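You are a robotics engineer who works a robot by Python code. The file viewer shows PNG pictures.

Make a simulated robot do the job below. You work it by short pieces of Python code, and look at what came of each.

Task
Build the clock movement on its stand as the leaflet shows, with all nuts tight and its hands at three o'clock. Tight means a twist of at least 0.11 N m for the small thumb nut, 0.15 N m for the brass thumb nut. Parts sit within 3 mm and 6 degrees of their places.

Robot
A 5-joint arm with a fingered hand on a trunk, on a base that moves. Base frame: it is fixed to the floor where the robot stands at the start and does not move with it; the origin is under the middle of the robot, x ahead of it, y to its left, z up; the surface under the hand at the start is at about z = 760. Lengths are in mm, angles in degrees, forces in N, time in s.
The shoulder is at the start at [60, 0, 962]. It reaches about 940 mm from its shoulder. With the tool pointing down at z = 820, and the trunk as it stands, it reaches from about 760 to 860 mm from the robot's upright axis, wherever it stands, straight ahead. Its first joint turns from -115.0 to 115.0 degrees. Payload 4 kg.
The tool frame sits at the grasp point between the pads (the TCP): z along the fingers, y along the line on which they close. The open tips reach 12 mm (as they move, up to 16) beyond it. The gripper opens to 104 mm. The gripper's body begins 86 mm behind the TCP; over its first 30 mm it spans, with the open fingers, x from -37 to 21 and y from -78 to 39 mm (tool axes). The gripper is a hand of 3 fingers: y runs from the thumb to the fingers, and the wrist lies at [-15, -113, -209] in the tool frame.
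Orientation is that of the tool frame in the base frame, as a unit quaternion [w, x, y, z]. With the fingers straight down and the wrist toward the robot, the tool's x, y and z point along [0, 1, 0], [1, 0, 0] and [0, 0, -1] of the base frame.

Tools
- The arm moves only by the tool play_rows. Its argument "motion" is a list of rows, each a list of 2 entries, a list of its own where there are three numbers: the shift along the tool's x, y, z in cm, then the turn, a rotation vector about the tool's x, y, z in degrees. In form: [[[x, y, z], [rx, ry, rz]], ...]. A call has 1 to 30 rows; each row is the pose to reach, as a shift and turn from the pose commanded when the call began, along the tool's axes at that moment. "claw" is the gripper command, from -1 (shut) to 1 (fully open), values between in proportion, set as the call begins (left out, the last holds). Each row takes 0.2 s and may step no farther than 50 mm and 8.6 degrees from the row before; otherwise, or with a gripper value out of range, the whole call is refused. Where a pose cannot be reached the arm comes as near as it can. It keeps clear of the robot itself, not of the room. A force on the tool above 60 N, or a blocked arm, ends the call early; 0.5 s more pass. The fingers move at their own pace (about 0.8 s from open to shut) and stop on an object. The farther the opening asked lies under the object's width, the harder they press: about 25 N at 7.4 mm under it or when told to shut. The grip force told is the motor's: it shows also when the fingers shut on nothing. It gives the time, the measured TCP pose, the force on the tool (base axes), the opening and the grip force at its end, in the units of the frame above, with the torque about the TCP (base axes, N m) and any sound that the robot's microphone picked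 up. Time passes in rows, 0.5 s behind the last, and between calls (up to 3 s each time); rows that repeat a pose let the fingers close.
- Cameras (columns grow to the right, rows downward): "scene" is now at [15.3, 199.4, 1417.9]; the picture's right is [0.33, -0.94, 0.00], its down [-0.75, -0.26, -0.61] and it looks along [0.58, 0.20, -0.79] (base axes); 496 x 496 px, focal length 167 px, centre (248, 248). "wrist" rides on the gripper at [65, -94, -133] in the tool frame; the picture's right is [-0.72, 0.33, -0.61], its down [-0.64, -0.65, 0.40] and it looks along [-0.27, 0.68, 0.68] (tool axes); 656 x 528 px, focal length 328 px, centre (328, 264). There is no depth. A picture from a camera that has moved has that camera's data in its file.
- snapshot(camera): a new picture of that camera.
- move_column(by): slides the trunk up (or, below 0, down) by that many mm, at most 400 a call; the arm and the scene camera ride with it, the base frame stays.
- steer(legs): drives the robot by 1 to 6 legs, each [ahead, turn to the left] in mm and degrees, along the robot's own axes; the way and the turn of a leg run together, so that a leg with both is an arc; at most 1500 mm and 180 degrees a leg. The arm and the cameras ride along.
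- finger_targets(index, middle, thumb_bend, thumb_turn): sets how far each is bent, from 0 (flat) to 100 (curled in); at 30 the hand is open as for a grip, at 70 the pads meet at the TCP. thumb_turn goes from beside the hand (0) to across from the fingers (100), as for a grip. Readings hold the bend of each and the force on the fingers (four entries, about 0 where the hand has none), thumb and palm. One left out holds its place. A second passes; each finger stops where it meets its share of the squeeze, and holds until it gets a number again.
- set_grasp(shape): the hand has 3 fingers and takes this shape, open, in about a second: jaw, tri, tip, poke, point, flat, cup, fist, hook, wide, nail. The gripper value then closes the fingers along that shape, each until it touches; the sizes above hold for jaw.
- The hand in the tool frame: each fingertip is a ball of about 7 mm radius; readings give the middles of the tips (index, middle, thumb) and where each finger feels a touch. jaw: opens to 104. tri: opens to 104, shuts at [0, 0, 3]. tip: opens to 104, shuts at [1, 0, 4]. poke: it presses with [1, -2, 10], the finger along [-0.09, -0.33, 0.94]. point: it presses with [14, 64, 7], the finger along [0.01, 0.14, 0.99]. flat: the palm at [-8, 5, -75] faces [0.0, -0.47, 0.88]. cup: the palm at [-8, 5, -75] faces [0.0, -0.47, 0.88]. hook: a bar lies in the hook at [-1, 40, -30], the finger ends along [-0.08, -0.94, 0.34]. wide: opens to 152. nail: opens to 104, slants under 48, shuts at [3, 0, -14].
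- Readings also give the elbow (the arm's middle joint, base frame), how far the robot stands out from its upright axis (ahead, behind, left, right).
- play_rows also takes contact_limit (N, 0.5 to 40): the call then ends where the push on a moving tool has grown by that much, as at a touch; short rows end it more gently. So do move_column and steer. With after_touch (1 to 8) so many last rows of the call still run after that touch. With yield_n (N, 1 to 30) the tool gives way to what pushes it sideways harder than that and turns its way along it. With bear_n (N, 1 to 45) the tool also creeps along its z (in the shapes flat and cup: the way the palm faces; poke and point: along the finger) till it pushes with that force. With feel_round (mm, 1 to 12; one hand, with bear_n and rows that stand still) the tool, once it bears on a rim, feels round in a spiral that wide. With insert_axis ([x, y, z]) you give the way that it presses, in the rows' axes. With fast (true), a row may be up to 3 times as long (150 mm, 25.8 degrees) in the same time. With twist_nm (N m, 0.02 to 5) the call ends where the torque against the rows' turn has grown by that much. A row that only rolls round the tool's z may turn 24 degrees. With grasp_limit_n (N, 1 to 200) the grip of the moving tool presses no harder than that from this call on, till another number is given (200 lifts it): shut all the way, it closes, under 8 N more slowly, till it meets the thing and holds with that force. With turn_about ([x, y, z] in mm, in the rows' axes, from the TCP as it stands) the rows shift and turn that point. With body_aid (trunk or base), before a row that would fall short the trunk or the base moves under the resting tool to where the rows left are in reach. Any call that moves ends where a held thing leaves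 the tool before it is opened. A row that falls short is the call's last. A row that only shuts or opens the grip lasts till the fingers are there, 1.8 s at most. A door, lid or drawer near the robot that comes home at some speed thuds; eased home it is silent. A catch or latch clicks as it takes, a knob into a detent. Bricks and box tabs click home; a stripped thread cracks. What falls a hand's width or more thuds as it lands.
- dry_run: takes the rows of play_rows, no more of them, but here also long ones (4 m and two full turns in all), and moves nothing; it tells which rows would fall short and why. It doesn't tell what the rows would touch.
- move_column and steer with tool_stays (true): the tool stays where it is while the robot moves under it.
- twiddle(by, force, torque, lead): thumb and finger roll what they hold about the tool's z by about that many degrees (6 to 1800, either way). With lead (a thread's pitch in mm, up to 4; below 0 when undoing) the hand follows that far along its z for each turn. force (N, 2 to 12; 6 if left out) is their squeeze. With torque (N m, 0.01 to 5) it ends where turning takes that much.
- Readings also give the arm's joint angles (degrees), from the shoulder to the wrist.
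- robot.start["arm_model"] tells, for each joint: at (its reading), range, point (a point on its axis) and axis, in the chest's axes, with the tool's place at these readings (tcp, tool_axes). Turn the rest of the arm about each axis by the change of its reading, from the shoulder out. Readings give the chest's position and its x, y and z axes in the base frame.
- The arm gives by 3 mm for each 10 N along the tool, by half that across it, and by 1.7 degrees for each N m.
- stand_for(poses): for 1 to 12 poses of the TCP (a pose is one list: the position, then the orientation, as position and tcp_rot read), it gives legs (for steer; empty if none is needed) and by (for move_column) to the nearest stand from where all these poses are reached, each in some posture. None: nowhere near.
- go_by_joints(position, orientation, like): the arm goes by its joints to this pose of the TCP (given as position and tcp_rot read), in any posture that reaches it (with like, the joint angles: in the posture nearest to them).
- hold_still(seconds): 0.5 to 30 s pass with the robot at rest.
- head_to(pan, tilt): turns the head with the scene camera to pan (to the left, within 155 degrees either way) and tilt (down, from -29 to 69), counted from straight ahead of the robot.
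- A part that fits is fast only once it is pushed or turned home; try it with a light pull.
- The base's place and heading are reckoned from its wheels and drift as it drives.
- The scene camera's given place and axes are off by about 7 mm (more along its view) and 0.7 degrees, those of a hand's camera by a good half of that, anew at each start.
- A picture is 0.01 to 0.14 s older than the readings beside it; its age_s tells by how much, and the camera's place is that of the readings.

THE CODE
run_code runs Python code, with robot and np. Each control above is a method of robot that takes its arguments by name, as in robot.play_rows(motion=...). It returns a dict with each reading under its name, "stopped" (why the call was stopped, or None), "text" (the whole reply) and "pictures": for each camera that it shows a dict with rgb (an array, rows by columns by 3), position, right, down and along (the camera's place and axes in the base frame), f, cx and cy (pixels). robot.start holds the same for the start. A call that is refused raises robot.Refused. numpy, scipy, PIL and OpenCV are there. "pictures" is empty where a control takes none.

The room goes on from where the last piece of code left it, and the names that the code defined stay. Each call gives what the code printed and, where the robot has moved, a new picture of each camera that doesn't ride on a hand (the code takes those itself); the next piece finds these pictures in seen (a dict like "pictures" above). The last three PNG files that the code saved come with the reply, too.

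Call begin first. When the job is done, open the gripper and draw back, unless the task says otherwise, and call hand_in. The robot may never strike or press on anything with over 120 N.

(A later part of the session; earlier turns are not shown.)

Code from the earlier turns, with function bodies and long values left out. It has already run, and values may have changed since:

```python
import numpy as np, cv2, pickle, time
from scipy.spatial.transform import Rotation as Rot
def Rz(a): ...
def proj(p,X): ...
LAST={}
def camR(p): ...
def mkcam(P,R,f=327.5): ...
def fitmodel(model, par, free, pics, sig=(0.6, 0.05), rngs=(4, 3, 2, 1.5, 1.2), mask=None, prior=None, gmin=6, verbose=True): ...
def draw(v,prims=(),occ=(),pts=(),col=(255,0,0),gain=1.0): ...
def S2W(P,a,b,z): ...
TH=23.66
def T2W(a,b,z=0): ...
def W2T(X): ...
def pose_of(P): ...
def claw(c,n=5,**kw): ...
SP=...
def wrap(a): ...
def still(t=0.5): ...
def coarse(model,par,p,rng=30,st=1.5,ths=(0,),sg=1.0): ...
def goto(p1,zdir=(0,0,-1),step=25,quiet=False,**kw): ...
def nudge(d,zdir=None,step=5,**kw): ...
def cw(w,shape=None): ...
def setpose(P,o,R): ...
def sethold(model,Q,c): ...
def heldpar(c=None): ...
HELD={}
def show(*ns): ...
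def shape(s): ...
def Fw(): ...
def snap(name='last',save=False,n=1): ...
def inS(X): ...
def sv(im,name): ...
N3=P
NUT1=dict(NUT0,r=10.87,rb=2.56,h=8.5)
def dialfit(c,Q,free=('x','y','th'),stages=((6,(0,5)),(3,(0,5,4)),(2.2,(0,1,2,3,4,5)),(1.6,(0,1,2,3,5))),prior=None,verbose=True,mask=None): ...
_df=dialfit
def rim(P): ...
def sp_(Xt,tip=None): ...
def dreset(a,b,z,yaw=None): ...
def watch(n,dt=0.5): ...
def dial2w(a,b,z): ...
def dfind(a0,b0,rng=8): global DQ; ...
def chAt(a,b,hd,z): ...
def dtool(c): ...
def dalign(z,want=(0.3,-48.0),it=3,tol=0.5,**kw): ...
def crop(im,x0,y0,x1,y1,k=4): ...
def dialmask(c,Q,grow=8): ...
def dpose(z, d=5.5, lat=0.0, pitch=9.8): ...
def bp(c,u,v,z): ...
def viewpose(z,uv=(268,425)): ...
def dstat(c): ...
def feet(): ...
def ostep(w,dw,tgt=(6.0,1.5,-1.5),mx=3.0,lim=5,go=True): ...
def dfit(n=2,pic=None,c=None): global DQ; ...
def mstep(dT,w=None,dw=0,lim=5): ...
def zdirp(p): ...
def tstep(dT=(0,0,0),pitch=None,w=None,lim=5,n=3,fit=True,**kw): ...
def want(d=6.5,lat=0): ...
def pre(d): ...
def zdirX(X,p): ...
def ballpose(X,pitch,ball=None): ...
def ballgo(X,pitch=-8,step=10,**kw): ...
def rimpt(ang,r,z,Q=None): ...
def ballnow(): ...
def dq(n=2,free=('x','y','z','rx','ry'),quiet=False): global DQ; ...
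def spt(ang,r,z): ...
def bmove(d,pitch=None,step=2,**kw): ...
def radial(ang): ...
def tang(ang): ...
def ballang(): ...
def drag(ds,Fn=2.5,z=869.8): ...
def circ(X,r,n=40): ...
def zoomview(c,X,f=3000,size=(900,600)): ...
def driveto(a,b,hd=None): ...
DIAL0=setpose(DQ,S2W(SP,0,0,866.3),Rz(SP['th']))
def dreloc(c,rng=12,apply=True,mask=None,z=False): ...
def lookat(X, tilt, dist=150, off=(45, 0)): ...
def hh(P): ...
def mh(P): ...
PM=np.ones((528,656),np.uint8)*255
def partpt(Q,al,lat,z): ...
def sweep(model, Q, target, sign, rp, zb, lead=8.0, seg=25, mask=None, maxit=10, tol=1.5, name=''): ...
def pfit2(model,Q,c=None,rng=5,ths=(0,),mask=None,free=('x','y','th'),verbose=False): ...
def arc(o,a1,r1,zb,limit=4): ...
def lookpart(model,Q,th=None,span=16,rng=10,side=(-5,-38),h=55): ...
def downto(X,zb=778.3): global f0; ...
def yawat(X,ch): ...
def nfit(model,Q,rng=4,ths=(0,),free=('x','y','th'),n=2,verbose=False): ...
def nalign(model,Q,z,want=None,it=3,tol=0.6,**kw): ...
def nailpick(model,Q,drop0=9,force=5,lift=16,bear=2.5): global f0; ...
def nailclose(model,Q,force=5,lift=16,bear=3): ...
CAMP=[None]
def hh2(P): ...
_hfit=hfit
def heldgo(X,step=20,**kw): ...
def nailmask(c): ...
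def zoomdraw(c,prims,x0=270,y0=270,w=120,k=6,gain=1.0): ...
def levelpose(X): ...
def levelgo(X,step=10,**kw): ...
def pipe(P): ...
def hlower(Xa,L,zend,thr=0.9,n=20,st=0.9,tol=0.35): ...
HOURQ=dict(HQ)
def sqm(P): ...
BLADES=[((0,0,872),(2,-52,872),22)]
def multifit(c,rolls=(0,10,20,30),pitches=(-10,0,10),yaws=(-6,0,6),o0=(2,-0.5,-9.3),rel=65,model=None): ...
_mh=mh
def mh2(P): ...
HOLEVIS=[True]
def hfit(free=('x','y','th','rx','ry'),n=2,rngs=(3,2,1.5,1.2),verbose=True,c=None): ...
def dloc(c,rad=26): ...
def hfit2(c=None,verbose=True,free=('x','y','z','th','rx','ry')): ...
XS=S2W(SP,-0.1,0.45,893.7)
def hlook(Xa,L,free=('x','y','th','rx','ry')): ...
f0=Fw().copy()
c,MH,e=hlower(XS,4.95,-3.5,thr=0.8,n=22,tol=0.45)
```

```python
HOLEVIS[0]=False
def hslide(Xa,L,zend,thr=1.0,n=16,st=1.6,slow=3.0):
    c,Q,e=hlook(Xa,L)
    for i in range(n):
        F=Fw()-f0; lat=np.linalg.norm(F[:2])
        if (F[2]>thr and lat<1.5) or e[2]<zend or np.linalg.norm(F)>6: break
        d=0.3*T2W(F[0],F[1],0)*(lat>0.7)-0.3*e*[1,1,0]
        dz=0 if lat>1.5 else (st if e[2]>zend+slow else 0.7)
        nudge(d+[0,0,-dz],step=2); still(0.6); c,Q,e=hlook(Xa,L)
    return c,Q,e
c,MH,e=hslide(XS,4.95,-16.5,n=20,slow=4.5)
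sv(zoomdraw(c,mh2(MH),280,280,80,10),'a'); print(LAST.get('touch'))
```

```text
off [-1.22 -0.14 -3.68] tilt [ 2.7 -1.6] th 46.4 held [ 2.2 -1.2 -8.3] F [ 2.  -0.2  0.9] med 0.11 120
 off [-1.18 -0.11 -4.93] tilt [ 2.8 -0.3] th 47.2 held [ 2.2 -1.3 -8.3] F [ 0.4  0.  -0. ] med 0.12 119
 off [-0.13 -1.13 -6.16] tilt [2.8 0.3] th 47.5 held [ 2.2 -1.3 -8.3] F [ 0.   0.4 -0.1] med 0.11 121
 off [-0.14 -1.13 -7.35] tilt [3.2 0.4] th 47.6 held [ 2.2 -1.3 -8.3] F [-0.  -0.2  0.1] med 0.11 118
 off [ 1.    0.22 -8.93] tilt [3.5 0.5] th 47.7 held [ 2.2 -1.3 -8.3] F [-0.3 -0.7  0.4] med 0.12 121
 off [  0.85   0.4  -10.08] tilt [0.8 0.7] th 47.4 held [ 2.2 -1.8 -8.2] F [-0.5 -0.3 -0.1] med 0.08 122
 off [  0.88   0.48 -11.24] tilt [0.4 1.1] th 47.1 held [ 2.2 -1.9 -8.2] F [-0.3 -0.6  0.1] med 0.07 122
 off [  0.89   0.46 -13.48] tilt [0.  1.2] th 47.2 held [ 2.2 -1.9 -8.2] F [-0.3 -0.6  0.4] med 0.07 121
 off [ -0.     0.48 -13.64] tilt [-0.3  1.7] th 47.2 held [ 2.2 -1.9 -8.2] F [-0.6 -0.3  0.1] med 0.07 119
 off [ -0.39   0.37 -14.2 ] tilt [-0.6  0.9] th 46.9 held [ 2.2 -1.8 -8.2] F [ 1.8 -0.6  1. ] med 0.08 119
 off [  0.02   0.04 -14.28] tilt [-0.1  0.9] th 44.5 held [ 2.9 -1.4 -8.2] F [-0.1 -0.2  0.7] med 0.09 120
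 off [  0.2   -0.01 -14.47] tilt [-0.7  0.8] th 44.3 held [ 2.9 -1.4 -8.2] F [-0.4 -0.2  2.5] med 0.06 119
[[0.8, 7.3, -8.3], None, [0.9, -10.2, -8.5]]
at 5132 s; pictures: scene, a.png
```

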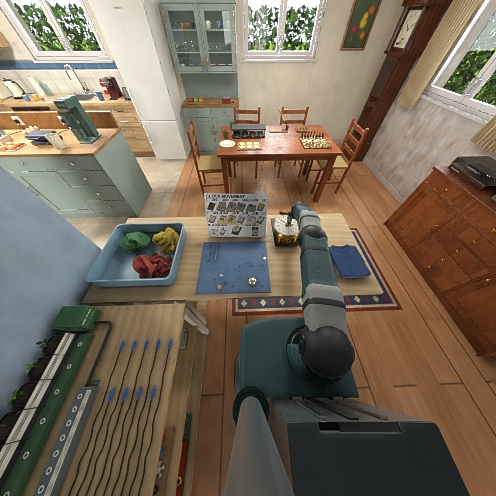

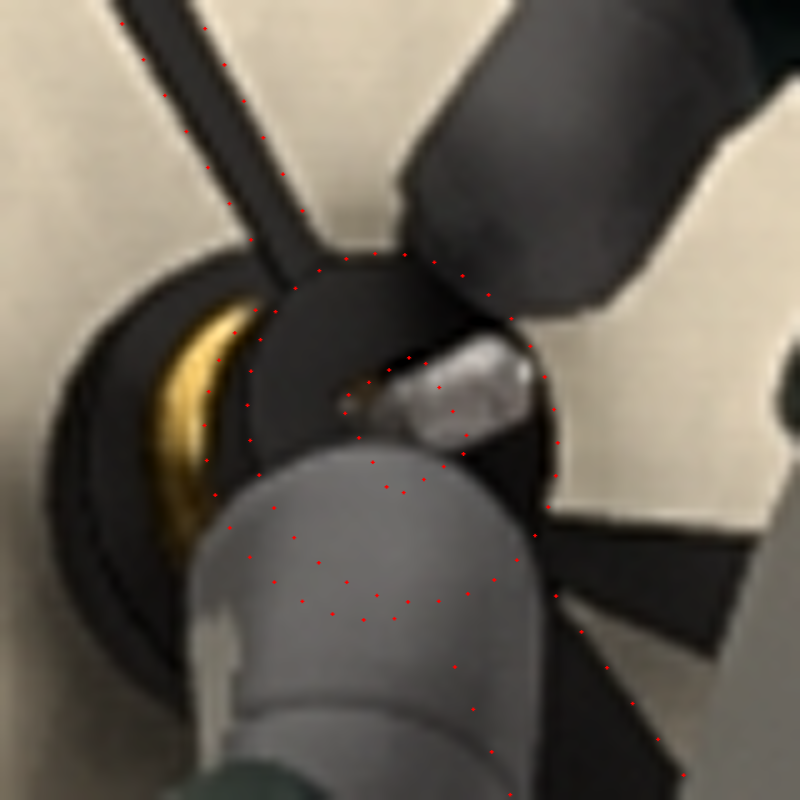

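```python
nudge([0,0,0.4],step=2)
claw(cw(20),4,grasp_limit_n=5); claw(cw(27),4); nudge([0,0,14],step=3,contact_limit=3); nudge([0,0,30],step=8,contact_limit=3); HELD['on']=False
shape('poke'); still(0.5)
goto(S2W(SP,15,-45,935),quiet=True); still(0.8)
def dloc2(c,mask):
    m=mask.copy()
    for (a0,b0,z0),(a1,b1,z1),w in BLADES:
        a=proj(c,S2W(SP,a0,b0,z0)); b=proj(c,S2W(SP,a1,b1,z1)); cv2.line(m,tuple(int(x) for x in a),tuple(int(x) for x in b),0,w)
    Q=_df(c,DIAL0,free=('x','y','z'),stages=((4,(0,)),(2.2,(0,1,2,4)),(1.6,(0,1,2))),verbose=False,mask=m)
    d=np.array([DIAL0[k]-Q[k] for k in 'xyz']); c.update(mkcam(c['position']+d,camR(c))); dloc.d=d; dloc.n=dialfit.n
    c['mask']=mask
    return c
def mlook(Q,span=8,n=2,free=('x','y','z','th','rx','ry'),pic=None):
    c=dloc2(snap(n=n),PM); best=None
    for dth in np.arange(-span,span+0.1,4):
      for tl in (0,6):
        o,R=pose_of(Q); R0=Rz(Q['th']+dth)@Rot.from_rotvec([0,np.radians(tl),0]).as_matrix()
        Q1,_=fitmodel(mh,setpose(Q,XS*[1,1,0]+[0,0,Q['z']],R0),list(free),[c],sig=None,rngs=(5,3,2,1.5,1.0),gmin=4,prior=dict(x=0.6,y=0.6,z=3,rx=6,ry=6,th=6),verbose=False)
        nn=sum(len(a_[1]) for a_ in fitmodel.data); s=nn*(1-fitmodel.med)
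        if best is None or s>best[0]: best=(s,Q1,fitmodel.med,nn)
    Q=best[1]; o,R=pose_of(Q)
    print('minute hub',inS(o).round(1),'th %.1f'%wrap(Q['th']-SP['th']),'tip',inS(o+R[:,0]*77).round(1),'N',np.degrees(W2T(R[:,2])[:2]).round(1),'med %.2f'%best[2],best[3])
    if pic: sv(draw(zoomview(c,S2W(SP,15,0,875),f=1000,size=(900,750)),*mh(Q)),pic)
    return Q,c
MH,c=mlook(dict(MH,z=884.2),span=12,pic='a')
```

```text
minute hub [  1.    1.5 882.4] th 43.4 tip [ 56.7  53.8 872.5] N [2.6 7.8] med 0.15 143
at 5142 s; pictures: scene, a.png
```

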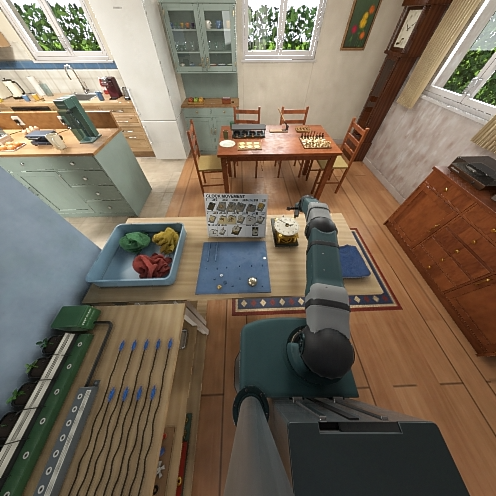

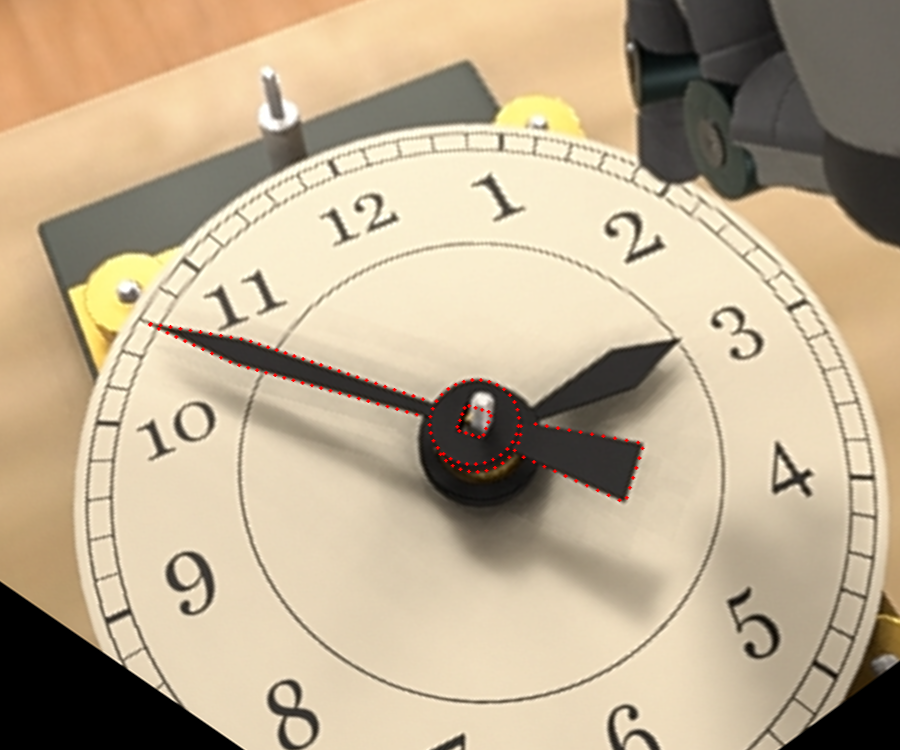

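```python
BP=[0]; BALL=np.array([2.0,0.0,3.2])
X=spt(256,27,885)
ballgo(X+[0,0,35],0,step=10); ballgo(X+[0,0,14],0,step=5); still(0.7)
d=X-ballnow(); d[2]=0; bmove(d); still(0.6); f0=Fw().copy()
r=bmove([0,0,885-ballnow()[2]],step=2,contact_limit=1.5); still(0.6); print(inS(ballnow()),r['stopped'])
MH,c=mlook(MH,span=4)
O=XS*[1,1,0]; dT=SP['th']-TH
for a1,zb in ((240,884.5),(228,883.5),(219,883)):
    arc(O,a1+dT,27,zb); 
    MH,c=mlook(dict(MH,th=SP['th']+max(-2,min(wrap(MH['th']-SP['th']),a1-180-23))),span=12,pic='a')
```

```text
[ -5.03 -27.09 885.12] None
minute hub [  0.7   1.5 883.5] th 43.9 tip [ 56.1  54.2 874.6] N [0.8 8.6] med 0.11 131
ball ang -119.5 r 27.2 z 884.7 [ 0.1 -0.1 -0.3] None
minute hub [  0.7   1.5 884. ] th 37.0 tip [ 62.1  47.2 875.2] N [1.3 9. ] med 0.11 130
ball ang -134.9 r 26.5 z 884.2 [0.3 0.2 0.3] None
minute hub [  0.7   1.6 884.3] th 19.2 tip [ 73.   26.2 874. ] N [5.2 8.2] med 0.12 128
ball ang -140.1 r 26.7 z 883.4 [0.2 0.3 0. ] None
minute hub [ -0.1   0.9 882. ] th 0.6 tip [ 76.8   1.8 885.4] N [-2.6  2.7] med 0.33 125
at 5154 s; pictures: scene, a.png
```

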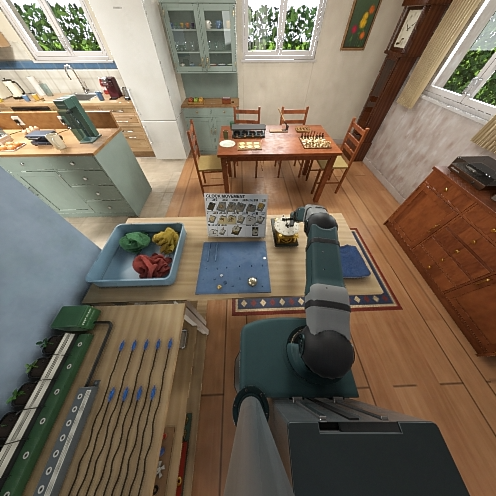

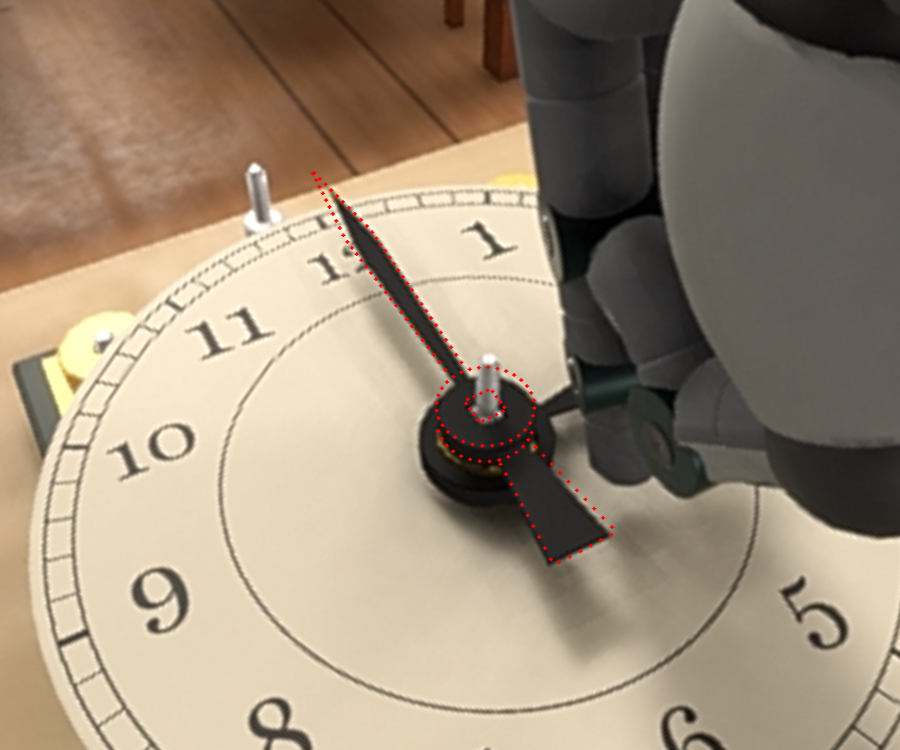

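```python
bmove([0,0,30],step=6)
goto(S2W(SP,10,-55,930),quiet=True); still(0.8)
BLADES=[((0,0,872),(2,-52,872),22),((-34,0,879),(80,0,879),20)]
MH,c=mlook(dict(MH,z=880,rx=0,ry=0,th=SP['th']),span=4,n=4)
def hourlook(c):
    global HOURQ
    def hb(P): pr,oc=hh(P); return pr[3:],oc
    m=c['mask'].copy()
    a=proj(c,S2W(SP,-34,0,879)); b=proj(c,S2W(SP,80,0,879)); cv2.line(m,tuple(int(x) for x in a),tuple(int(x) for x in b),0,16)
    Q=coarse(hb,dict(HOURQ,rx=0,ry=0),dict(c,mask=m),0,ths=np.arange(-20,20.1,1))
    HOURQ,_=fitmodel(hb,Q,['th'],[dict(c,mask=m)],sig=None,rngs=(3,2,1.5,1.2),gmin=4,verbose=False)
    print('hour th %.1f'%wrap(HOURQ['th']-SP['th']),'med %.2f'%fitmodel.med)
hourlook(c)
z_=zoomview(c,S2W(SP,15,0,875),f=1100,size=(900,750)); sv(draw(dict(z_,rgb=draw(z_,*mh(MH))),*hh(HOURQ)),'a')
```

```text
minute hub [  0.4   0.2 878.7] th -1.7 tip [ 77.3  -2.  877.2] N [ 1.  -5.4] med 0.27 136
hour th -87.6 med 0.23
at 5157 s; pictures: scene, a.png
```

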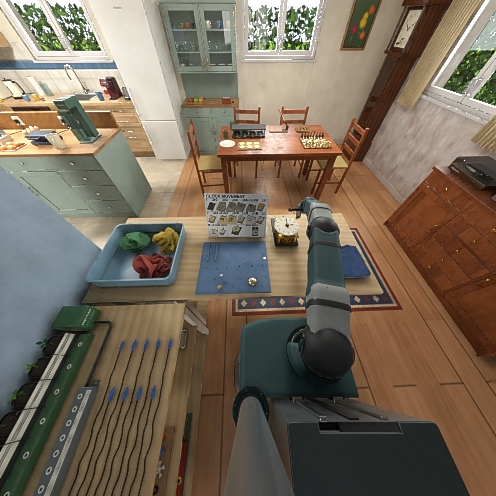

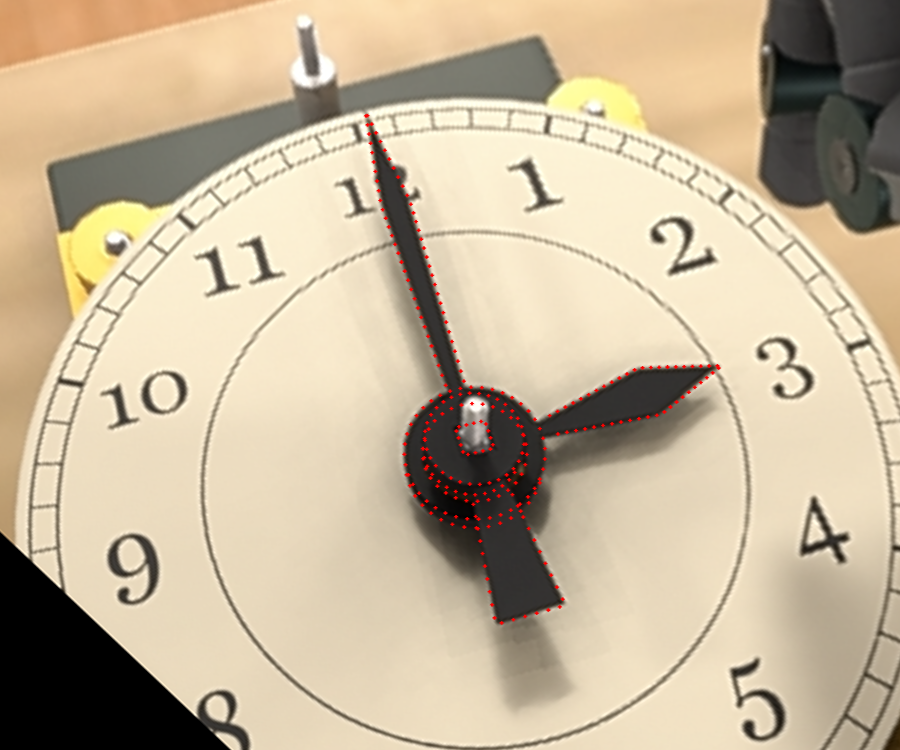

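```python
goto(T2W(700,-20,930),quiet=True)
X=T2W(663.7,16,769.2)
goto(X+T2W(5,-30,50),quiet=True); still(0.7); cW=snap(n=4); cW['mask']=PM
P,zd=lookat(X,35,dist=28,off=(35,-25)); goto(P+[0,0,30],zd,quiet=True); goto(P,zd,quiet=True,contact_limit=3); still(0.7); cW2=snap(n=4); cW2['mask']=PM
sv(np.hstack([zoomview(cW,X,f=2600,size=(500,400))['rgb'],zoomview(cW2,X,f=2600,size=(500,400))['rgb']]),'a')
goto(T2W(620,100,900),quiet=True)
X=T2W(540,292,775)
goto(X+T2W(20,-25,110),quiet=True); goto(X+T2W(20,-25,50),quiet=True); still(0.7); cN=snap(n=4); cN['mask']=PM
P,zd=lookat(X,42,dist=32,off=(35,-25)); goto(P+[0,0,30],zd,quiet=True); goto(P,zd,quiet=True,contact_limit=3); still(0.7); cN2=snap(n=4); cN2['mask']=PM
sv(np.hstack([zoomview(cN,X,f=2600,size=(500,400))['rgb'],zoomview(cN2,X,f=2600,size=(500,400))['rgb']]),'b')
sv(cN2['rgb'],'c'); print(W2T(cN2['position']),NUT1)
```

```text
[389.79 229.18 851.34] {'x': np.float64(406.8715546085506), 'y': np.float64(408.91647565061714), 'z': 776.8, 'r': 10.87, 'rb': 2.56, 'h': 8.5, 'rx': 0, 'ry': 0, 'th': 0}
at 5177 s; pictures: scene, a.png, b.png, c.png
```

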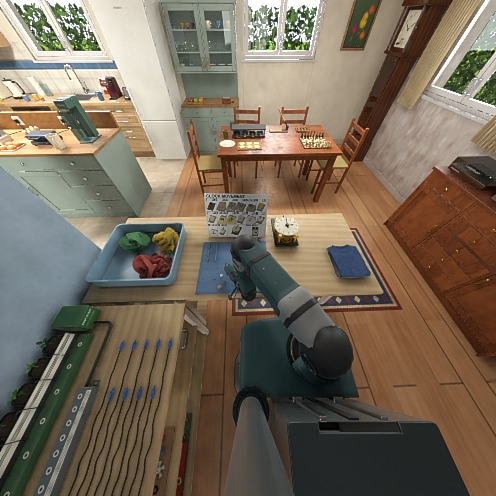

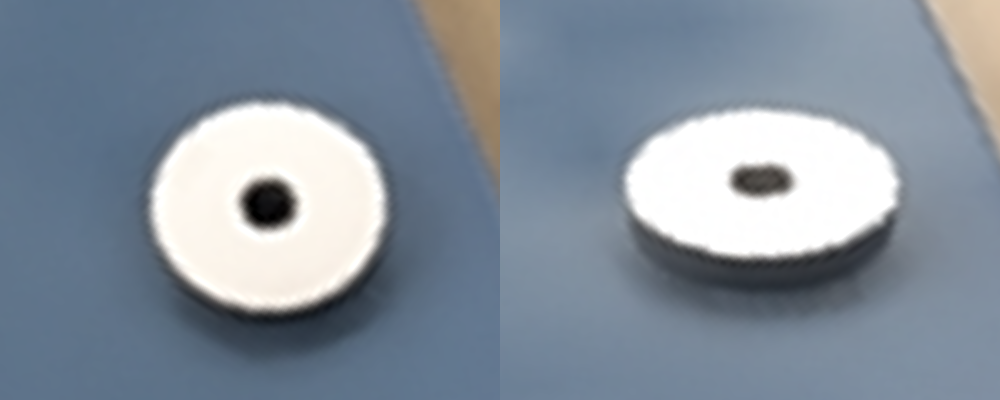

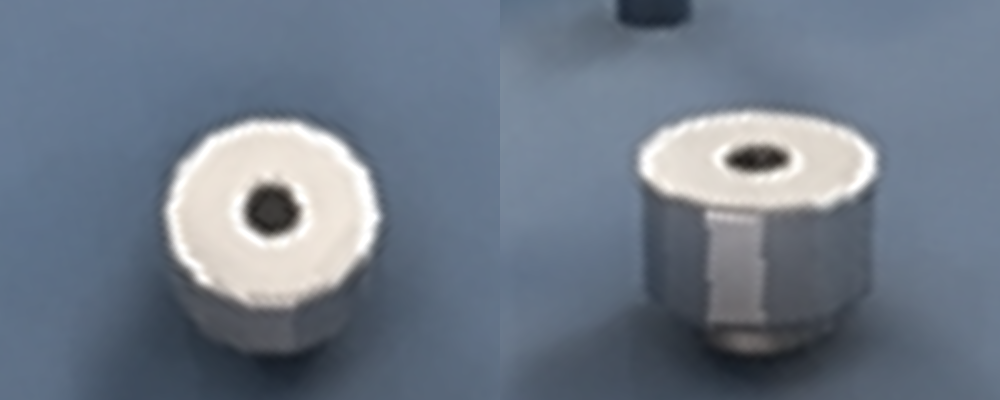

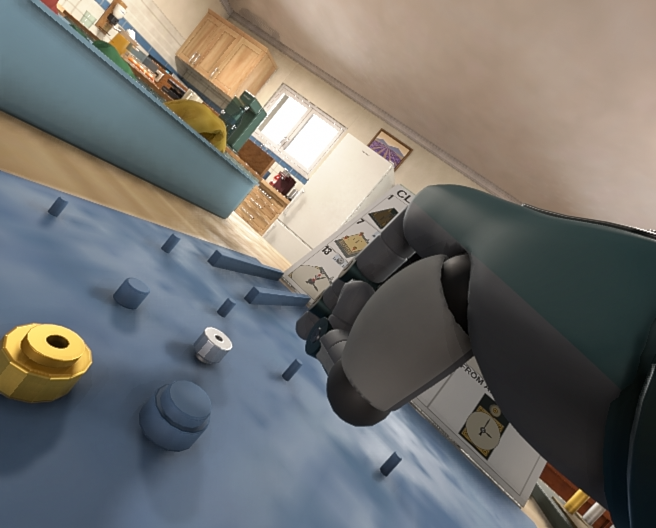

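```python
for n in ['nfit','nalign','nailpick','nailclose','heldgo','hfit','_hfit','hfit2','multifit','levelgo']:
    try:
        print('#####',n); show(n)
    except Exception as e: print(n,'ERR',e)
```

```text
##### nfit
## nfit (model, Q, rng=4, ths=(0,), free=('x', 'y', 'th'), n=2, verbose=False) c=snap(n=n); Q=pfit(model,Q,c,rng,ths,nailmask(c),free,verbose)#0; c=#1; return (Q,c) 

##### nalign
## nalign (model, Q, z, want=None, it=3, tol=0.6, **kw) NOT_NONE want ->L26; <NP[:2]>->L66; L26:; L66:; want=np.array(want); L96:; i=each(range((it+1))); Q=nfit(model,Q,rng=3)#0; c=#1; t=intl(c,pose_of(Q)[0]); print('  in tool',t.round(1),('th %.1f'%wrap((Q['th']-TH))),('med %.2f'%fitmodel.med)); d=(toolof(c)[1]@np.r_[((t[:2]-want),(t[2]-z))]); if (i==it) ->L530; ifnot (np.linalg.norm(d[:2])<tol) ->L538; ifnot (abs(d[2])<1.2) ->L538; L530:; ?; return (Q,c); L538:; ifnot (np.linalg.norm(d[:2])<3) ->L634; <[]+(0.8, 0.8, 1)>->L636; L634:; L636:; r=nudge(*((d*1)),**{'step',8}+kw); still(0.6); ->L96; L684:; ?; return (Q,c) 

##### nailpick
## nailpick (model, Q, drop0=9, force=5, lift=16, bear=2.5) f0=Fw().copy(); r=nudge([0,0,-drop0],step=3,contact_limit=2); still(0.5); print(r['stopped']); ok=touchdown(9,0.8,0.9,verbose=False); Q=nfit(model,Q,rng=2)#0; c=#1; t=intl(c,pose_of(Q)[0]); print('touch',ok,('TCP z %.1f'%est()[0][2]),(Fw()-f0).round(1),LAST.get('touch'),'in tool',t.round(1)); return (Q,c) 

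##### nailclose
## nailclose (model, Q, force=5, lift=16, bear=3) r=play(([cmdpose()]*10),claw=-1,grasp_limit_n=force,bear_n=bear); CMD['p']=None; print(wtxt(r),r['stopped']); still(0.5); Q=nfit(model,Q,rng=3,free=('x', 'y', 'th', 'rx', 'ry'))#0; c=#1; print('closed: in tool',intl(c,pose_of(Q)[0]).round(1),'tilt',Q['rx'],Q['ry'],LAST.get('touch'),(Fw()-f0).round(1)); sethold(model,Q,c); c0=c; nudge([0,0,(lift/2)],step=4); nudge([0,0,(lift/2)],step=8); still(0.8); print(wtxt(LAST)); Q=hfit()#0; c=#1; return (Q,c,c0) 

##### heldgo
## heldgo (X, step=20, **kw) P=X; q=None; L32:; i=each(range(2)); q=ik(P,q0=q)#0; e=#1; P=(X-(fk(q)[1]@HELD['o'])); ->L32; L118:; ?; return goto(*(P),**dict(('step', 'quiet'):step,True)+kw) 

##### hfit
## hfit (free=('x', 'y', 'th', 'rx', 'ry'), n=2, rngs=(3, 2, 1.5, 1.2), verbose=True, c=None) NOT_NONE c ->L26; <snap(n=n)>->L28; L26:; L28:; c=c; CAMP[0]=c['position']; return _hfit(free,n,rngs,verbose,c) 

##### _hfit
## _hfit (free=('x', 'y', 'th', 'rx', 'ry'), n=2, rngs=(3, 2, 1.5, 1.2), verbose=True, c=None) NOT_NONE c ->L26; <snap(n=n)>->L28; L26:; L28:; c=c; c2=dict(c,mask=nailmask(c)); Q=fitmodel(HELD['model'],heldpar(c),list(free),[c2],sig=None,rngs=rngs,gmin=3,prior=dict(x=2,y=2,z=0.6,rx=4,ry=4,th=5),verbose=False)#0; _=#1; sethold(HELD['model'],Q,c); ifnot verbose ->L516; print('   held',HELD['o'].round(2),'N',HELD['R'][(:,2)].round(3),('th %.1f'%wrap((Q['th']-SP['th']))),('med %.2f'%fitmodel.med),'n',sum({?; L10:; a=each(.0); YIELD_VALUE ; len(a[1]); ->L10; L52:; ?; return None; RERAISE }<fitmodel.data>)); L516:; return (Q,c) 

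##### hfit2
## hfit2 (c=None, verbose=True, free=('x', 'y', 'z', 'th', 'rx', 'ry')) NOT_NONE c ->L26; <snap(n=2)>->L28; L26:; L28:; c=c; CAMP[0]=c['position']; c2=dict(c,mask=nailmask(c)); best=None; Q0=heldpar(c); o0=pose_of(Q0)#0; R0=#1; L146:; rv=each(((0, 0, 0), (0, 0, 3), (0, 0, -3), (0, 4, 0), (0, -4, 0))); Q=setpose(Q0,o0,(R0@Rot.from_rotvec(np.radians(rv)).as_matrix())); Q=fitmodel(HELD['model'],Q,list(free),[c2],sig=None,rngs=(4, 3, 2, 1.5, 1.0),gmin=4,prior=dict(x=2,y=2,z=0.4,rx=4,ry=4,th=6),verbose=False)#0; _=#1; n=sum({?; L10:; a_=each(.0); YIELD_VALUE ; len(a_[1]); ->L10; L52:; ?; return None; RERAISE }<fitmodel.data>); s=(n*(1-fitmodel.med)); _IF_NONE best ->L510; ifnot (s>best[0]) ->L548; L510:; best=(s,Q,fitmodel.med,n); L548:; if (fitmodel.med<0.16) ->L592; ->L146; L592:; if (n>75) ->L608; ->L146; L608:; ?; ->L616; L612:; ?; L616:; Q=best[1]; sethold(HELD['model'],Q,c); fitmodel.med=best[2]; ifnot verbose ->L912; print('   held',HELD['o'].round(2),'N',HELD['R'][(:,2)].round(3),('th %.1f'%wrap((Q['th']-SP['th']))),('med %.2f'%best[2]),'n',best[3]); L912:; return (Q,c) 

##### multifit
## multifit (c, rolls=(0, 10, 20, 30), pitches=(-10, 0, 10), yaws=(-6, 0, 6), o0=(2, -0.5, -9.3), rel=65, model=None) if model ->L36; model; L36:; model=HELD['model']; P=toolof(c)#0; R=#1; best=[]; c2=dict(c,mask=nailmask(c)); L110:; ro=each(rolls); L122:; pi=each(pitches); L134:; yw=each(yaws); a=np.radians((rel+yw)); R0=np.c_[([np.sin(a),np.cos(a),0],[np.cos(a),-np.sin(a),0],[]+(0, 0, -1))]; Rh=((Rot.from_rotvec([0,-np.radians(ro),0]).as_matrix()@Rot.from_rotvec([np.radians(pi),0,0]).as_matrix())@R0); o=((np.array(o0)+[]+(0, 0, 2))+(Rh[(:,2)]*2)); Q=setpose(HELD['par'],(P+(R@o)),(R@Rh)); Q=fitmodel(model,Q,[]+('x', 'y', 'z', 'th', 'rx', 'ry'),[c2],sig=None,rngs=(5, 3, 2,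 1.5, 1.0),gmin=4,prior=dict(x=2,y=2,z=1,rx=6,ry=6,th=6),verbose=False)#0; _=#1; n=sum({?; L10:; a_=each(.0); YIELD_VALUE ; len(a_[1]); ->L10; L52:; ?; return None; RERAISE }<fitmodel.data>); o=pose_of(Q)#0; Rq=#1; best.append(((n*(1-fitmodel.med)),n,round(fitmodel.med,2),(R.T@(o-P)).round(1),(R.T@Rq)[(:,2)].round(2),Q)); ->L134; L1208:; ?; ->L122; L1218:; ?; ->L110; L1228:; ?; best.sort(key={return -t[0]}); L1274:; b=each(best[:5]); print(b[1:5],('th %.1f'%wrap((b[5]['th']-SP['th'])))); ->L1274; L1370:; ?; return best[0][5]; PUSH_EXC_INFO ; CHECK_EXC_MATCH ; ifnot Exception ->L1418; ?; POP_EXCEPT ; ->L134; L1418:; RERAISE ; POP_EXCEPT ; RERAISE  

##### levelgo
## levelgo (X, step=10, **kw) P=levelpose(X)#0; zd=#1; q=#2; yw=#3; return goto(*(P,zd),**dict(('step', 'quiet'):step,True)+kw)
at 5177 s; pictures: none, as the robot has not moved
```

```python
for n in ['nut','nutinv','fitnut','overnut','picknut','carry','calib','puton','look_held','rundown','tighten','twd','pfit','nailmask','dloc','dloc2','dreloc','hlook','hlower','hslide','draw','crop','sv','lookat','snap']:
    try:
        print('#####',n); show(n)
    except Exception as e: print(n,'ERR',e)
print(NUT1, N3)
```

```text
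z=z0; c=centre_on(Xa,(z0+dz))#0; Q=#1; o=#2; L122:; k=each(range(3)); r=twd(by=by,force=force,lead=lead); still(0.5); c=nutonstud(Xa)#0; Q=#1; o=#2; ifnot r['stopped'] ->L226; ?; return (c,Q); L226:; by=400; ->L122; L234:; ?; return (c,Q) 

##### tighten
## tighten (Xa, ztcp, n=6, force=12, goal=0.18, by=100, op=29) vals=[]; L28:; i=each(range(n)); claw(cw(op),3); ifnot ((i%2)==0) ->L122; c=centre_on(Xa,ztcp,it=3,tol=0.8)#0; Q=#1; o=#2; L122:; r=twd(by=by,force=force); m=re.search('about ([0-9.]+) N m',r['text']); ifnot m ->L278; <float(m.group(1))>->L280; L278:; L280:; vals.append(0); if (len(vals)>2) ->L324; ->L28; L324:; if (min(vals[-2:])>=goal) ->L364; ->L28; L364:; ?; ->L372; L368:; ?; L372:; claw(cw(op),3); still(0.5); c=nutonstud(Xa)#0; Q=#1; o=#2; print(vals); return (c,Q,vals) 

##### twd
## twd (**kw) t0=LAST['clock']; r=upd(robot.twiddle(*(),**{}+kw)); CMD['p']=None; L166:; l=each(r['text'].split('\n')); if (l.split(':')[0] in ('fingers rolled', 'strokes', 'stopped', 'sound', 'grip_width', 'moment', 'ft_force')) ->L246; if ('heard' in l) ->L246; if ('sound' in l) ->L246; ->L166; L246:; app l; ->L166; L254:; []; l='->'; ?(print,'twiddle',kw,l,('t %.1f'%(r['clock']-t0))); return r; ?; l=?; RERAISE  

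##### pfit
## pfit (model, Q, c=None, rng=5, ths=(0,), mask=None, free=('x', 'y', 'th'), verbose=False) NOT_NONE c ->L26; <snap(n=2)>->L28; L26:; L28:; c=c; _IF_NONE mask ->L44; c['mask']=mask; L44:; ifnot rng ->L82; Q=coarse(model,Q,c,rng,st=1.0,ths=ths); L82:; Q=fitmodel(model,Q,list(free),[c],sig=None,rngs=(3, 2, 1.5, 1.2),gmin=3,verbose=verbose)#0; _=#1; return (Q,c) 

##### nailmask
## nailmask (c) P=toolof(c)#0; R=#1; m=(np.ones((528, 656),np.uint8)*255); t=np.array(LAST['fingertips']); cv2.fillPoly(m,[np.array([[352,290],[365,235],[400,190],[460,175],[656,220],[656,528],[540,528],[470,390],[400,440],[362,420],[343,370],[350,340],[356,322]])],0); cap={L50:; s=each(np.linspace(0,1,8)); X=(P+(R@(a+((b-a)*s)))); p=proj(c,X); D=((X-c['position'])@c['along']); cv2.circle(m,(int(p[0]),int(p[1])),int(((r*c['f'])/D)),0,-1); ->L50; L280:; ?; return None}; cap(t[0],(t[0]+[]+(2, 18, -14)),8.0); cap((t[2]+[]+(0, 1, 0)),(t[2]+[]+(0, -17, -9)),8.0); cap((t[2]+[]+(0, -17, -9)),(t[2]+[]+(-2, -10, -45)),12); return m 

##### dloc
## dloc (c, rad=26) m=nailmask(c); ifnot HELD.get('on',True) ->L472; Qh=heldpar(c); o=pose_of(Qh)#0; R=#1; p=proj(c,o); cv2.circle(m,(int(p[0]),int(p[1])),rad,0,-1); ifnot ('lt' in Qh) ->L472; a=proj(c,(o+(R[(:,0)]*80))); b=proj(c,(o-(R[(:,0)]*34))); cv2.line(m,tuple({?; L10:; x=each(.0); YIELD_VALUE ; int(x); ->L10; L46:; ?; return None; RERAISE }<a>),tuple({?; L10:; x=each(.0); YIELD_VALUE ; int(x); ->L10; L46:; ?; return None; RERAISE }<b>),0,22); L472:; L484:; a0=each(BLADES)#0#0; b0=#1; z0=#2; a1=#1#0; b1=#1; z1=#2; w=#2; a=proj(c,S2W(SP,a0,b0,z0)); b=proj(c,S2W(SP,a1,b1,z1)); cv2.line(m,tuple({?; L10:; x=each(.0); YIELD_VALUE ; int(x); ->L10; L46:; ?; return None; RERAISE }<a>),tuple({?; L10:; x=each(.0); YIELD_VALUE ; int(x); ->L10; L46:; ?; return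 None; RERAISE }<b>),0,w); ->L484; L734:; ?; Q=_df(c,DIAL0,free=('x', 'y', 'z'),stages=((4, (0,)), (2.2, (0, 1, 2, 4)), (1.6, (0, 1, 2))),verbose=False,mask=m); L818:; k=each('xyz'); app (DIAL0[k]-Q[k]); ->L818; L858:; []; k=np.array; d=?(k); c.update(mkcam((c['position']+d),camR(c))); dloc.d=d; dloc.n=dialfit.n; return c; ?; k=?; RERAISE  

##### dloc2
## dloc2 (c, mask) m=mask.copy(); L46:; a0=each(BLADES)#0#0; b0=#1; z0=#2; a1=#1#0; b1=#1; z1=#2; w=#2; a=proj(c,S2W(SP,a0,b0,z0)); b=proj(c,S2W(SP,a1,b1,z1)); cv2.line(m,tuple({?; L10:; x=each(.0); YIELD_VALUE ; int(x); ->L10; L46:; ?; return None; RERAISE }<a>),tuple({?; L10:; x=each(.0); YIELD_VALUE ; int(x); ->L10; L46:; ?; return None; RERAISE }<b>),0,w); ->L46; L296:; ?; Q=_df(c,DIAL0,free=('x', 'y', 'z'),stages=((4, (0,)), (2.2, (0, 1, 2, 4)), (1.6, (0, 1, 2))),verbose=False,mask=m); L380:; k=each('xyz'); app (DIAL0[k]-Q[k]); ->L380; L418:; []; k=np.array; d=?(k); c.update(mkcam((c['position']+d),camR(c))); dloc.d=d; dloc.n=dialfit.n; c['mask']=mask; return c; ?; k=?; RERAISE  

##### dreloc
## dreloc (c, rng=12, apply=True, mask=None, z=False) best=None; L60:; da=each(np.arange(-rng,(rng+0.1),4)); L120:; db=each(np.arange(-rng,(rng+0.1),4)); Q=dict(DIAL0); X=T2W(da,db,0); Q['x']=(Q['x']+=X[0]); Q['y']=(Q['y']+=X[1]); n=dialmeas(c,Q,2.5,(0, 5),mask)[0].shape[0]; _IF_NONE best ->L328; if (n>best[0]) ->L328; ->L120; L328:; best=(n,Q); ->L120; L338:; ?; ->L60; L346:; ?; ifnot z ->L386; <('x', 'y', 'z')>->L388; L386:; L388:; Q=dialfit2(c,best[1],free=('x', 'y'),yr=6,mask=mask,r0=5); dt=np.array([(DIAL0['x']-Q['x']),(DIAL0['y']-Q['y']),0]); dth=(DIAL0['th']-Q['th']); print('shift',W2T(dt).round(1),round(dth,2)); ifnot apply ->L868; ab=np.array([Q['x'],Q['y'],0]); shiftG(dth,dt,ab); R=Rz(dth); c.update(mkcam((((R@(c['position']-ab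))+ab)+dt),(R@camR(c)))); CMD['p']=None; L868:; return Q 

##### hlook
## hlook (Xa, L, free=('x', 'y', 'th', 'rx', 'ry')) c=dloc(snap(n=2)); Q=hfit2(c,verbose=False,free=free)#0; c=#1; o=pose_of(Q)#0; R=#1; e=((o-(R[(:,2)]*L))-Xa); print(' off',W2T(e).round(2),'tilt',np.degrees(W2T(R[(:,2)])[:2]).round(1),('th %.1f'%wrap((Q['th']-SP['th']))),'held',HELD['o'].round(1),'F',(Fw()-f0).round(1),('med %.2f'%fitmodel.med),dloc.n); return (c,Q,e) 

##### hlower
## hlower (Xa, L, zend, thr=0.9, n=20, st=0.9, tol=0.35) c=hlook(Xa,L)#0; Q=#1; e=#2; L52:; i=each(range(n)); F=(Fw()-f0); if (F[2]>thr) ->L204; if (e[2]<zend) ->L204; ifnot (np.linalg.norm(F[:2])>3) ->L208; L204:; ?; ->L478; L208:; lat=np.linalg.norm(e[:2]); if (lat<tol) ->L322; if (e[2]>2.5) ->L322; ifnot (e[2]<-1) ->L326; L322:; <st>->L328; L326:; L328:; dz=0; nudge(np.r_[(((-0.6*e[:2])*(e[2]>-1.5)),-dz)],step=2); still(0.6); c=hlook(Xa,L)#0; Q=#1; e=#2; ->L52; L474:; ?; L478:; return (c,Q,e) 

##### hslide
## hslide (Xa, L, zend, thr=1.0, n=16, st=1.6, slow=3.0) c=hlook(Xa,L)#0; Q=#1; e=#2; L52:; i=each(range(n)); F=(Fw()-f0); lat=np.linalg.norm(F[:2]); ifnot (F[2]>thr) ->L190; if (lat<1.5) ->L278; L190:; if (e[2]<zend) ->L278; ifnot (np.linalg.norm(F)>6) ->L282; L278:; ?; ->L498; L282:; d=(((0.3*T2W(F[0],F[1],0))*(lat>0.7))-((0.3*e)*[]+(1, 1, 0))); ifnot (lat>1.5) ->L376; <0>->L404; L376:; ifnot (e[2]>(zend+slow)) ->L402; <st>->L404; L402:; L404:; dz=0.7; nudge((d+[0,0,-dz]),step=2); still(0.6); c=hlook(Xa,L)#0; Q=#1; e=#2; ->L52; L494:; ?; L498:; return (c,Q,e) 

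##### draw
## draw (v, prims=(), occ=(), pts=(), col=(255, 0, 0), gain=1.0) im=np.clip((v['rgb'].astype(np.float32)*gain),0,255).astype(np.uint8).copy(); ifnot len(prims) ->L562; P=samples(prims,v['position'])#0; T=#1; I=#2; P=P[~occluded(P,v['position'],occ)]; L328:; u=each(proj(v,P)); if (abs(u).max()<5000) ->L396; ->L328; L396:; cv2.circle(im,(int(((u[0]-0.5)*16)),int(((u[1]-0.5)*16))),20,col,-1,cv2.LINE_AA,4); ->L328; L558:; ?; L562:; L566:; X=each(pts); u=proj(v,X); cv2.drawMarker(im,(int(u[0]),int(u[1])),(0, 255, 0),cv2.MARKER_CROSS,12,1); ->L566; L730:; ?; return im 

##### crop
## crop (im, x0, y0, x1, y1, k=4) return cv2.resize(im[(y0:y1,x0:x1)],None,fx=k,fy=k,interpolation=cv2.INTER_CUBIC) 

##### sv
## sv (im, name) Image.fromarray(np.ascontiguousarray(im)).save(('/tmp/%s.png'%name)); return None 

##### lookat
## lookat (X, tilt, dist=150, off=(45, 0)) zd=zdirX(X,-tilt); P=X; L50:; i=each(range(2)); q=ik(P,zd)#0; e=#1; R=fk(q)[1]; P=(X-(R@np.array([off[0],off[1],dist]))); ->L50; L184:; ?; return (P,zd) 

##### snap
## snap (name='last', save=False, n=1) p=_snap0(name,save,n); ifnot USEMASK[0] ->L100; p['mask']=HMASK.copy(); L100:; return p 

{'x': np.float64(406.8715546085506), 'y': np.float64(408.91647565061714), 'z': 776.8, 'r': 10.87, 'rb': 2.56, 'h': 8.5, 'rx': 0, 'ry': 0, 'th': 0} {'x': np.float64(304.3377029971284), 'y': np.float64(457.8203354098837), 'zt': np.float64(782.4580159482474), 'zh': np.float64(779.2784498405803), 'zb': np.float64(771.1653209482739), 'rc': np.float64(7.238770716526235), 'rb': np.float64(2.512735991901221), 'r': np.float64(10.900839348411308)}
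at 5177 s; pictures: none, as the robot has not moved
```

```python
for n in ['nut','nutinv','fitnut','overnut','picknut','carry','calib','puton','look_held','rundown','centre_on','nutonstud']:
    try:
        print('#####',n); show(n)
    except Exception as e: print(n,'ERR',e)
```

```text
##### nut
## nut (P) o=pose_of(P)#0; R=#1; W={return (o+(R@np.array([a,b,z],float)))}; pr=[('circ',W(0,0,0),P['r'],36,R),('circ',W(0,0,0),P['rb'],14,R),('near',W(0,0,-P['h']),P['r'],14,R)]; return (pr,[]) 

##### nutinv
## nutinv (P) o=np.array([P['x'],P['y'],0.0]); I=np.eye(3); z={return (o+[0,0,h])}; pr=[('circ',z(P['zt']),P['rc'],24,I),('circ',z(P['zt']),P['rb'],14,I),('circ',z(P['zh']),P['r'],36,I),('near',z(P['zb']),P['r'],14,I),('near',z(P['zh']),P['rc'],10,I)]; return (pr,[(P['x'],P['y'],(P['zh']+0.5),(P['zt']-0.2),(P['rc']-0.3))]) 

##### fitnut
## fitnut (c, Q, free=('x', 'y'), rngs=(4, 3, 2, 1.5, 1.2), verbose=False, model=None) c2=dict(c); st=c['state']; m=c['mask'].copy(); u=proj(c,pose_of(Q)[0]); k=np.zeros_like(m); cv2.circle(k,(int(u[0]),int(u[1])),int(((Q['r']*1.9)+8)),255,-1); c2['mask']=(m|(k&thumbmask(st['fingertips'],st['shape']))); if model ->L386; model; L386:; Q=fitmodel(nut,Q,list(free),[c2],sig=None,rngs=rngs,verbose=verbose)#0; _=#1; return Q 

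##### overnut
## overnut (Q, zt, want=(0.6, -0.6), it=2, model=None, tol=0.4) L30:; i=each(range((it+1))); still(0.5); c=snap(n=2); Q=fitnut(c,Q,model=model); o=intl(c,pose_of(Q)[0]); print('  in tool',o.round(2),'n',len(fitmodel.data[0][1]),('med %.2f'%fitmodel.med)); e=(o-np.array([want[0],want[1],zt])); ifnot (np.linalg.norm(e[:2])<tol) ->L476; if (abs(e[2])<1) ->L486; L476:; ifnot (i==it) ->L494; L486:; ?; return (Q,c); L494:; ifnot (np.linalg.norm(e)>10) ->L612; <8>->L614; L612:; L614:; r=nudge((toolof(c)[1]@e),zdir=(0, 0, -1),step=3,contact_limit=3); if r['stopped'] ->L648; ->L30; L648:; print(r['stopped']); ->L30; L682:; ?; return (Q,c) 

##### picknut
## picknut (ab, N=None, ztop=779.1, drop=2.3, op=31, model=None, show_=True) if N ->L30; N; L30:; N=NUT1; X=T2W(ab[0],ab[1],ztop); Q=dict(N,x=X[0],y=X[1],z=ztop); claw(cw(op),2,grasp_limit_n=5); goto((X+[]+(0, 0, 40)),step=25,quiet=True); still(0.5); c=snap(n=2); if model ->L254; model; L254:; Q=coarse(nut,Q,c,6,ths=(0,)); Q=overnut(Q,13,want=(0.3, -0.5),model=model,tol=0.6)#0; c=#1; nudge([]+(0, 0, -7.5),step=4,contact_limit=2.5); still(0.8); f0=Fw().copy(); ok=touchdown(9,0.8,0.9,verbose=False); tz=toolof(snap())[0][2]; print('touch',ok,tz,(Fw()-f0),LAST.get('touch')); Q['z']=(tz-drop); nudge([]+(0, 0, 0.6),step=2); still(0.5); L644:; i=each(range(3)); c=snap(n=2); Q=fitnut(c,Q,model=model); o=intl(c,pose_of(Q)[0]); print('  in tool',o.round(2),(Fw()-f0).round(1)); e=np.array([(o[0]-0.3),(o[1]+0.5),0]); ifnot (abs(e[0])<0.7) ->L996; if (abs(e[1])<1.2) ->L1008; L996:; ifnot (i==2) ->L1012; L1008:; ?; ->L1098; L1012:; nudge(((0.7*toolof(c)[1])@e),step=2); still(0.5); ->L644; L1094:; ?; L1098:; claw(-1,10,grasp_limit_n=5); still(0.5); print(wtxt(LAST)); c=snap(n=2); Q=fitnut(c,Q,model=model); if model ->L1266; model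; L1266:; sethold(nut,Q,c); nudge([]+(0, 0, 8),step=3); nudge([]+(0, 0, 12),step=6); ys=[]; L1352:; i=each(range(5)); r=still(0.5); tc=r.get('touch'); if tc ->L1432; ->L1352; L1432:; if tc[0] ->L1456; ->L1352; L1456:; if tc[2] ->L1480; ->L1352; L1480:; L1534:; k=each(range(3)); app ((tc[0][k]+tc[2][k])/2); ->L1534; L1584:; []; k=ys.append; ?(k); ->L1352; L1606:; ?; ifnot ys ->L1680; <np.mean(ys,0)>->L1682; L1680:; L1682:; print('touch mid',None,LAST['grip_width']); c=snap(n=2); Q=heldfit(c,('x', 'y', 'rx', 'ry'),verbose=True); print(HELD['o'],HELD['R'][(:,2)]); return (Q,c); ?; k=?; RERAISE  

##### carry
## carry (name, ab=None, ztip=None, zc=935) if ab ->L36; ab; L36:; a=PILL[name]#0; b=#1; if ztip ->L92; ztip; L92:; Xa=S2W(SP,a,b,ZST); goto(np.r_[(est()[0][:2],zc)],step=20,quiet=True); goto(np.r_[(Xa[:2],zc)],step=35,quiet=True); goto(np.r_[(Xa[:2],(Xa[2]+45))],step=15,quiet=True,contact_limit=4); still(0.6); c=snap(n=3); OCC2=nutocc(heldpar(c)); reloc(standtop,SP,c,rng=6,ths=(0,),free=('x', 'y')); CMD['p']=None; OCC2=[]; return (Xa,c) 

##### calib
## calib (Xa, L, off=4.5) R=est()[1]; ey=R[(:,1)].copy(); ey[2]=0; Xo=(Xa+(off*ey)); goto(((Xo+[0,0,(4.5+L)])-(R@HELD['o'])),step=10,contact_limit=3,quiet=True); CMD['p']=None; c=centre(Xo,L,tol=0.8,it=3)#0; Q=#1; e=#2; still(0.8); f0=Fw().copy(); last=e[2]; o0=HELD['o'].copy(); L358:; i=each(range(14)); nudge(np.r_[((-0.4*e[:2]),-0.7)],step=2); still(0.5); c=look_held(*(Xo,[0,0,-L]),**{}+KW)#0; Q=#1; e=#2; F=(Fw()-f0); print('   F',F.round(2)); ifnot (F[2]>0.7) ->L614; ?; ->L678; L614:; last=e[2]; o0=HELD['o'].copy(); ->L358; L674:; ?; L678:; d=(o0-CAMt2); dz=np.clip(((HELD['o'][1]-o0[1])/(d[1]/d[2])),0,3); zc=min((e[2]+dz),last); print('contact at',e[2],dz,last,'->',zc); nudge([]+(0, 0, 2.5),step=2); still(0.5); c=look_held(*(Xo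,[0,0,-L]),**{}+KW)#0; Q=#1; e=#2; dz2=((HELD['o'][1]-o0[1])/(d[1]/d[2])); print('slid up',dz2); pinz(((o0[2]+zc)-max(dz2,0))); print(HELD['o']); return None 

##### puton
## puton (Xa, L, depth=12.0, thr=1.2, fine=-2.5) c=centre(Xa,L,tol=0.5,it=4)#0; Q=#1; e=#2; still(0.8); f0=Fw().copy(); L122:; i=each(range(45)); ifnot (e[2]>fine) ->L152; <0.8>->L184; L152:; ifnot (e[2]>(-depth+2.5)) ->L182; <2.0>->L184; L182:; L184:; st=0.9; ifnot (e[2]>2.5) ->L238; st=max(st,(e[2]-2.5)); L238:; F=(Fw()-f0); d=(-0.5*e[:2]); ifnot (e[2]<-3) ->L432; ifnot (np.linalg.norm(F[:2])>1.2) ->L432; d=(0.25*T2W(F[0],F[1],0)[:2]); L432:; nudge(np.r_[(d,-st)],step=2); still(0.5); c=look_held(*(Xa,[0,0,-L]),**{}+KW)#0; Q=#1; e=#2; F=(Fw()-f0); print('   F',F.round(2)); ifnot (F[2]>thr) ->L750; still(1.0); F=(Fw()-f0); ifnot (F[2]>(0.8*thr)) ->L750; ?; ->L866; L750:; if (np.linalg.norm(F[:2])>4) ->L858; if (e[2]<(-depth-1.5)) ->L858; ->L122; L858:; ?; ->L866; L862:; ?; L866:; return (c,Q,e) 

##### look_held
## look_held (Xa, pt, occf=<function wheelocc at 0x7ffb94baa200>, model=None, par=None, free=('x', 'y', 'z', 'rx', 'ry')) still(); c=snap(n=2); locate(c,model,par,extra=occf(heldpar(c))); Q=heldfit(c,free); o=pose_of(Q)#0; R=#1; e=((o+(R@np.array(pt,float)))-Xa); print(' off(T)',W2T(e),'tilt(T)',np.degrees(W2T(R[(:,2)])[:2]),('th %.1f'%wrap((Q.get('th',0)-SP['th']))),'held',HELD['o'],'loc',locate.d,locate.n,('med %.2f'%fitmodel.med)); return (c,Q,e) 

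##### rundown
## rundown (Xa, z0, by=1200, force=6, lead=0.8, dz=1.9, op=28) claw(cw(op),4); nutonstud.z=z0; c=centre_on(Xa,(z0+dz))#0; Q=#1; o=#2; L122:; k=each(range(3)); r=twd(by=by,force=force,lead=lead); still(0.5); c=nutonstud(Xa)#0; Q=#1; o=#2; ifnot r['stopped'] ->L226; ?; return (c,Q); L226:; by=400; ->L122; L234:; ?; return (c,Q) 

##### centre_on
## centre_on (Xa, ztcp, want=(0.2, -0.4), it=4, tol=0.6) L24:; i=each(range(it)); still(0.5); c=nutonstud(Xa)#0; Q=#1; o=#2; e=np.array([(o[0]-want[0]),(o[1]-want[1]),0]); d=(toolof(c)[1]@e); d[2]=(ztcp-toolof(c)[0][2]); if (np.linalg.norm(d)<tol) ->L328; ifnot (i==(it-1)) ->L332; L328:; ?; ->L442; L332:; ifnot (np.linalg.norm(d)>3) ->L418; <1>->L420; L418:; L420:; nudge((d*0.7),zdir=(0, 0, -1),step=3); ->L24; L438:; ?; L442:; return (c,Q,o) 

##### nutonstud
## nutonstud (Xa, z0=None, tag='', ret=False) c=snap(n=2); if z0 ->L68; z0; L68:; zt=nutonstud.z; Q=dict(NUT1,x=Xa[0],y=Xa[1],z=zt); locate(c,standtop,SP,extra=nutocc(Q)); Q=fitnut(c,Q,free=('z',),rngs=(4, 3, 2, 1.5, 1.2)); Q2=fitnut(c,Q,free=('x', 'y'),rngs=(1.5, 1.2)); nutonstud.z=Q['z']; o=intl(c,pose_of(Q)[0]); print(tag,('nut top %.2f'%Q['z']),'resid',W2T((pose_of(Q2)[0]-pose_of(Q)[0]))[:2].round(2),'in tool',o.round(2),('med %.2f'%fitmodel.med),'F',Fw().round(1)); return (c,Q,o)
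at 5177 s; pictures: none, as the robot has not moved
```

```python
def cz(c,X,h=50,k=5):
    p=proj(c,X); x=int(np.clip(p[0],h,656-h)); y=int(np.clip(p[1],h,528-h))
    return crop(c['rgb'],x-h,y-h,x+h,y+h,k)
sv(np.vstack([np.hstack([cz(cW,T2W(663.7,16,769)),cz(cW2,T2W(663.7,16,769))]),np.hstack([cz(cN,T2W(540,292,775)),cz(cN2,T2W(540,292,775))])]),'a')
```

```text
at 5177 s; pictures: a.png
```

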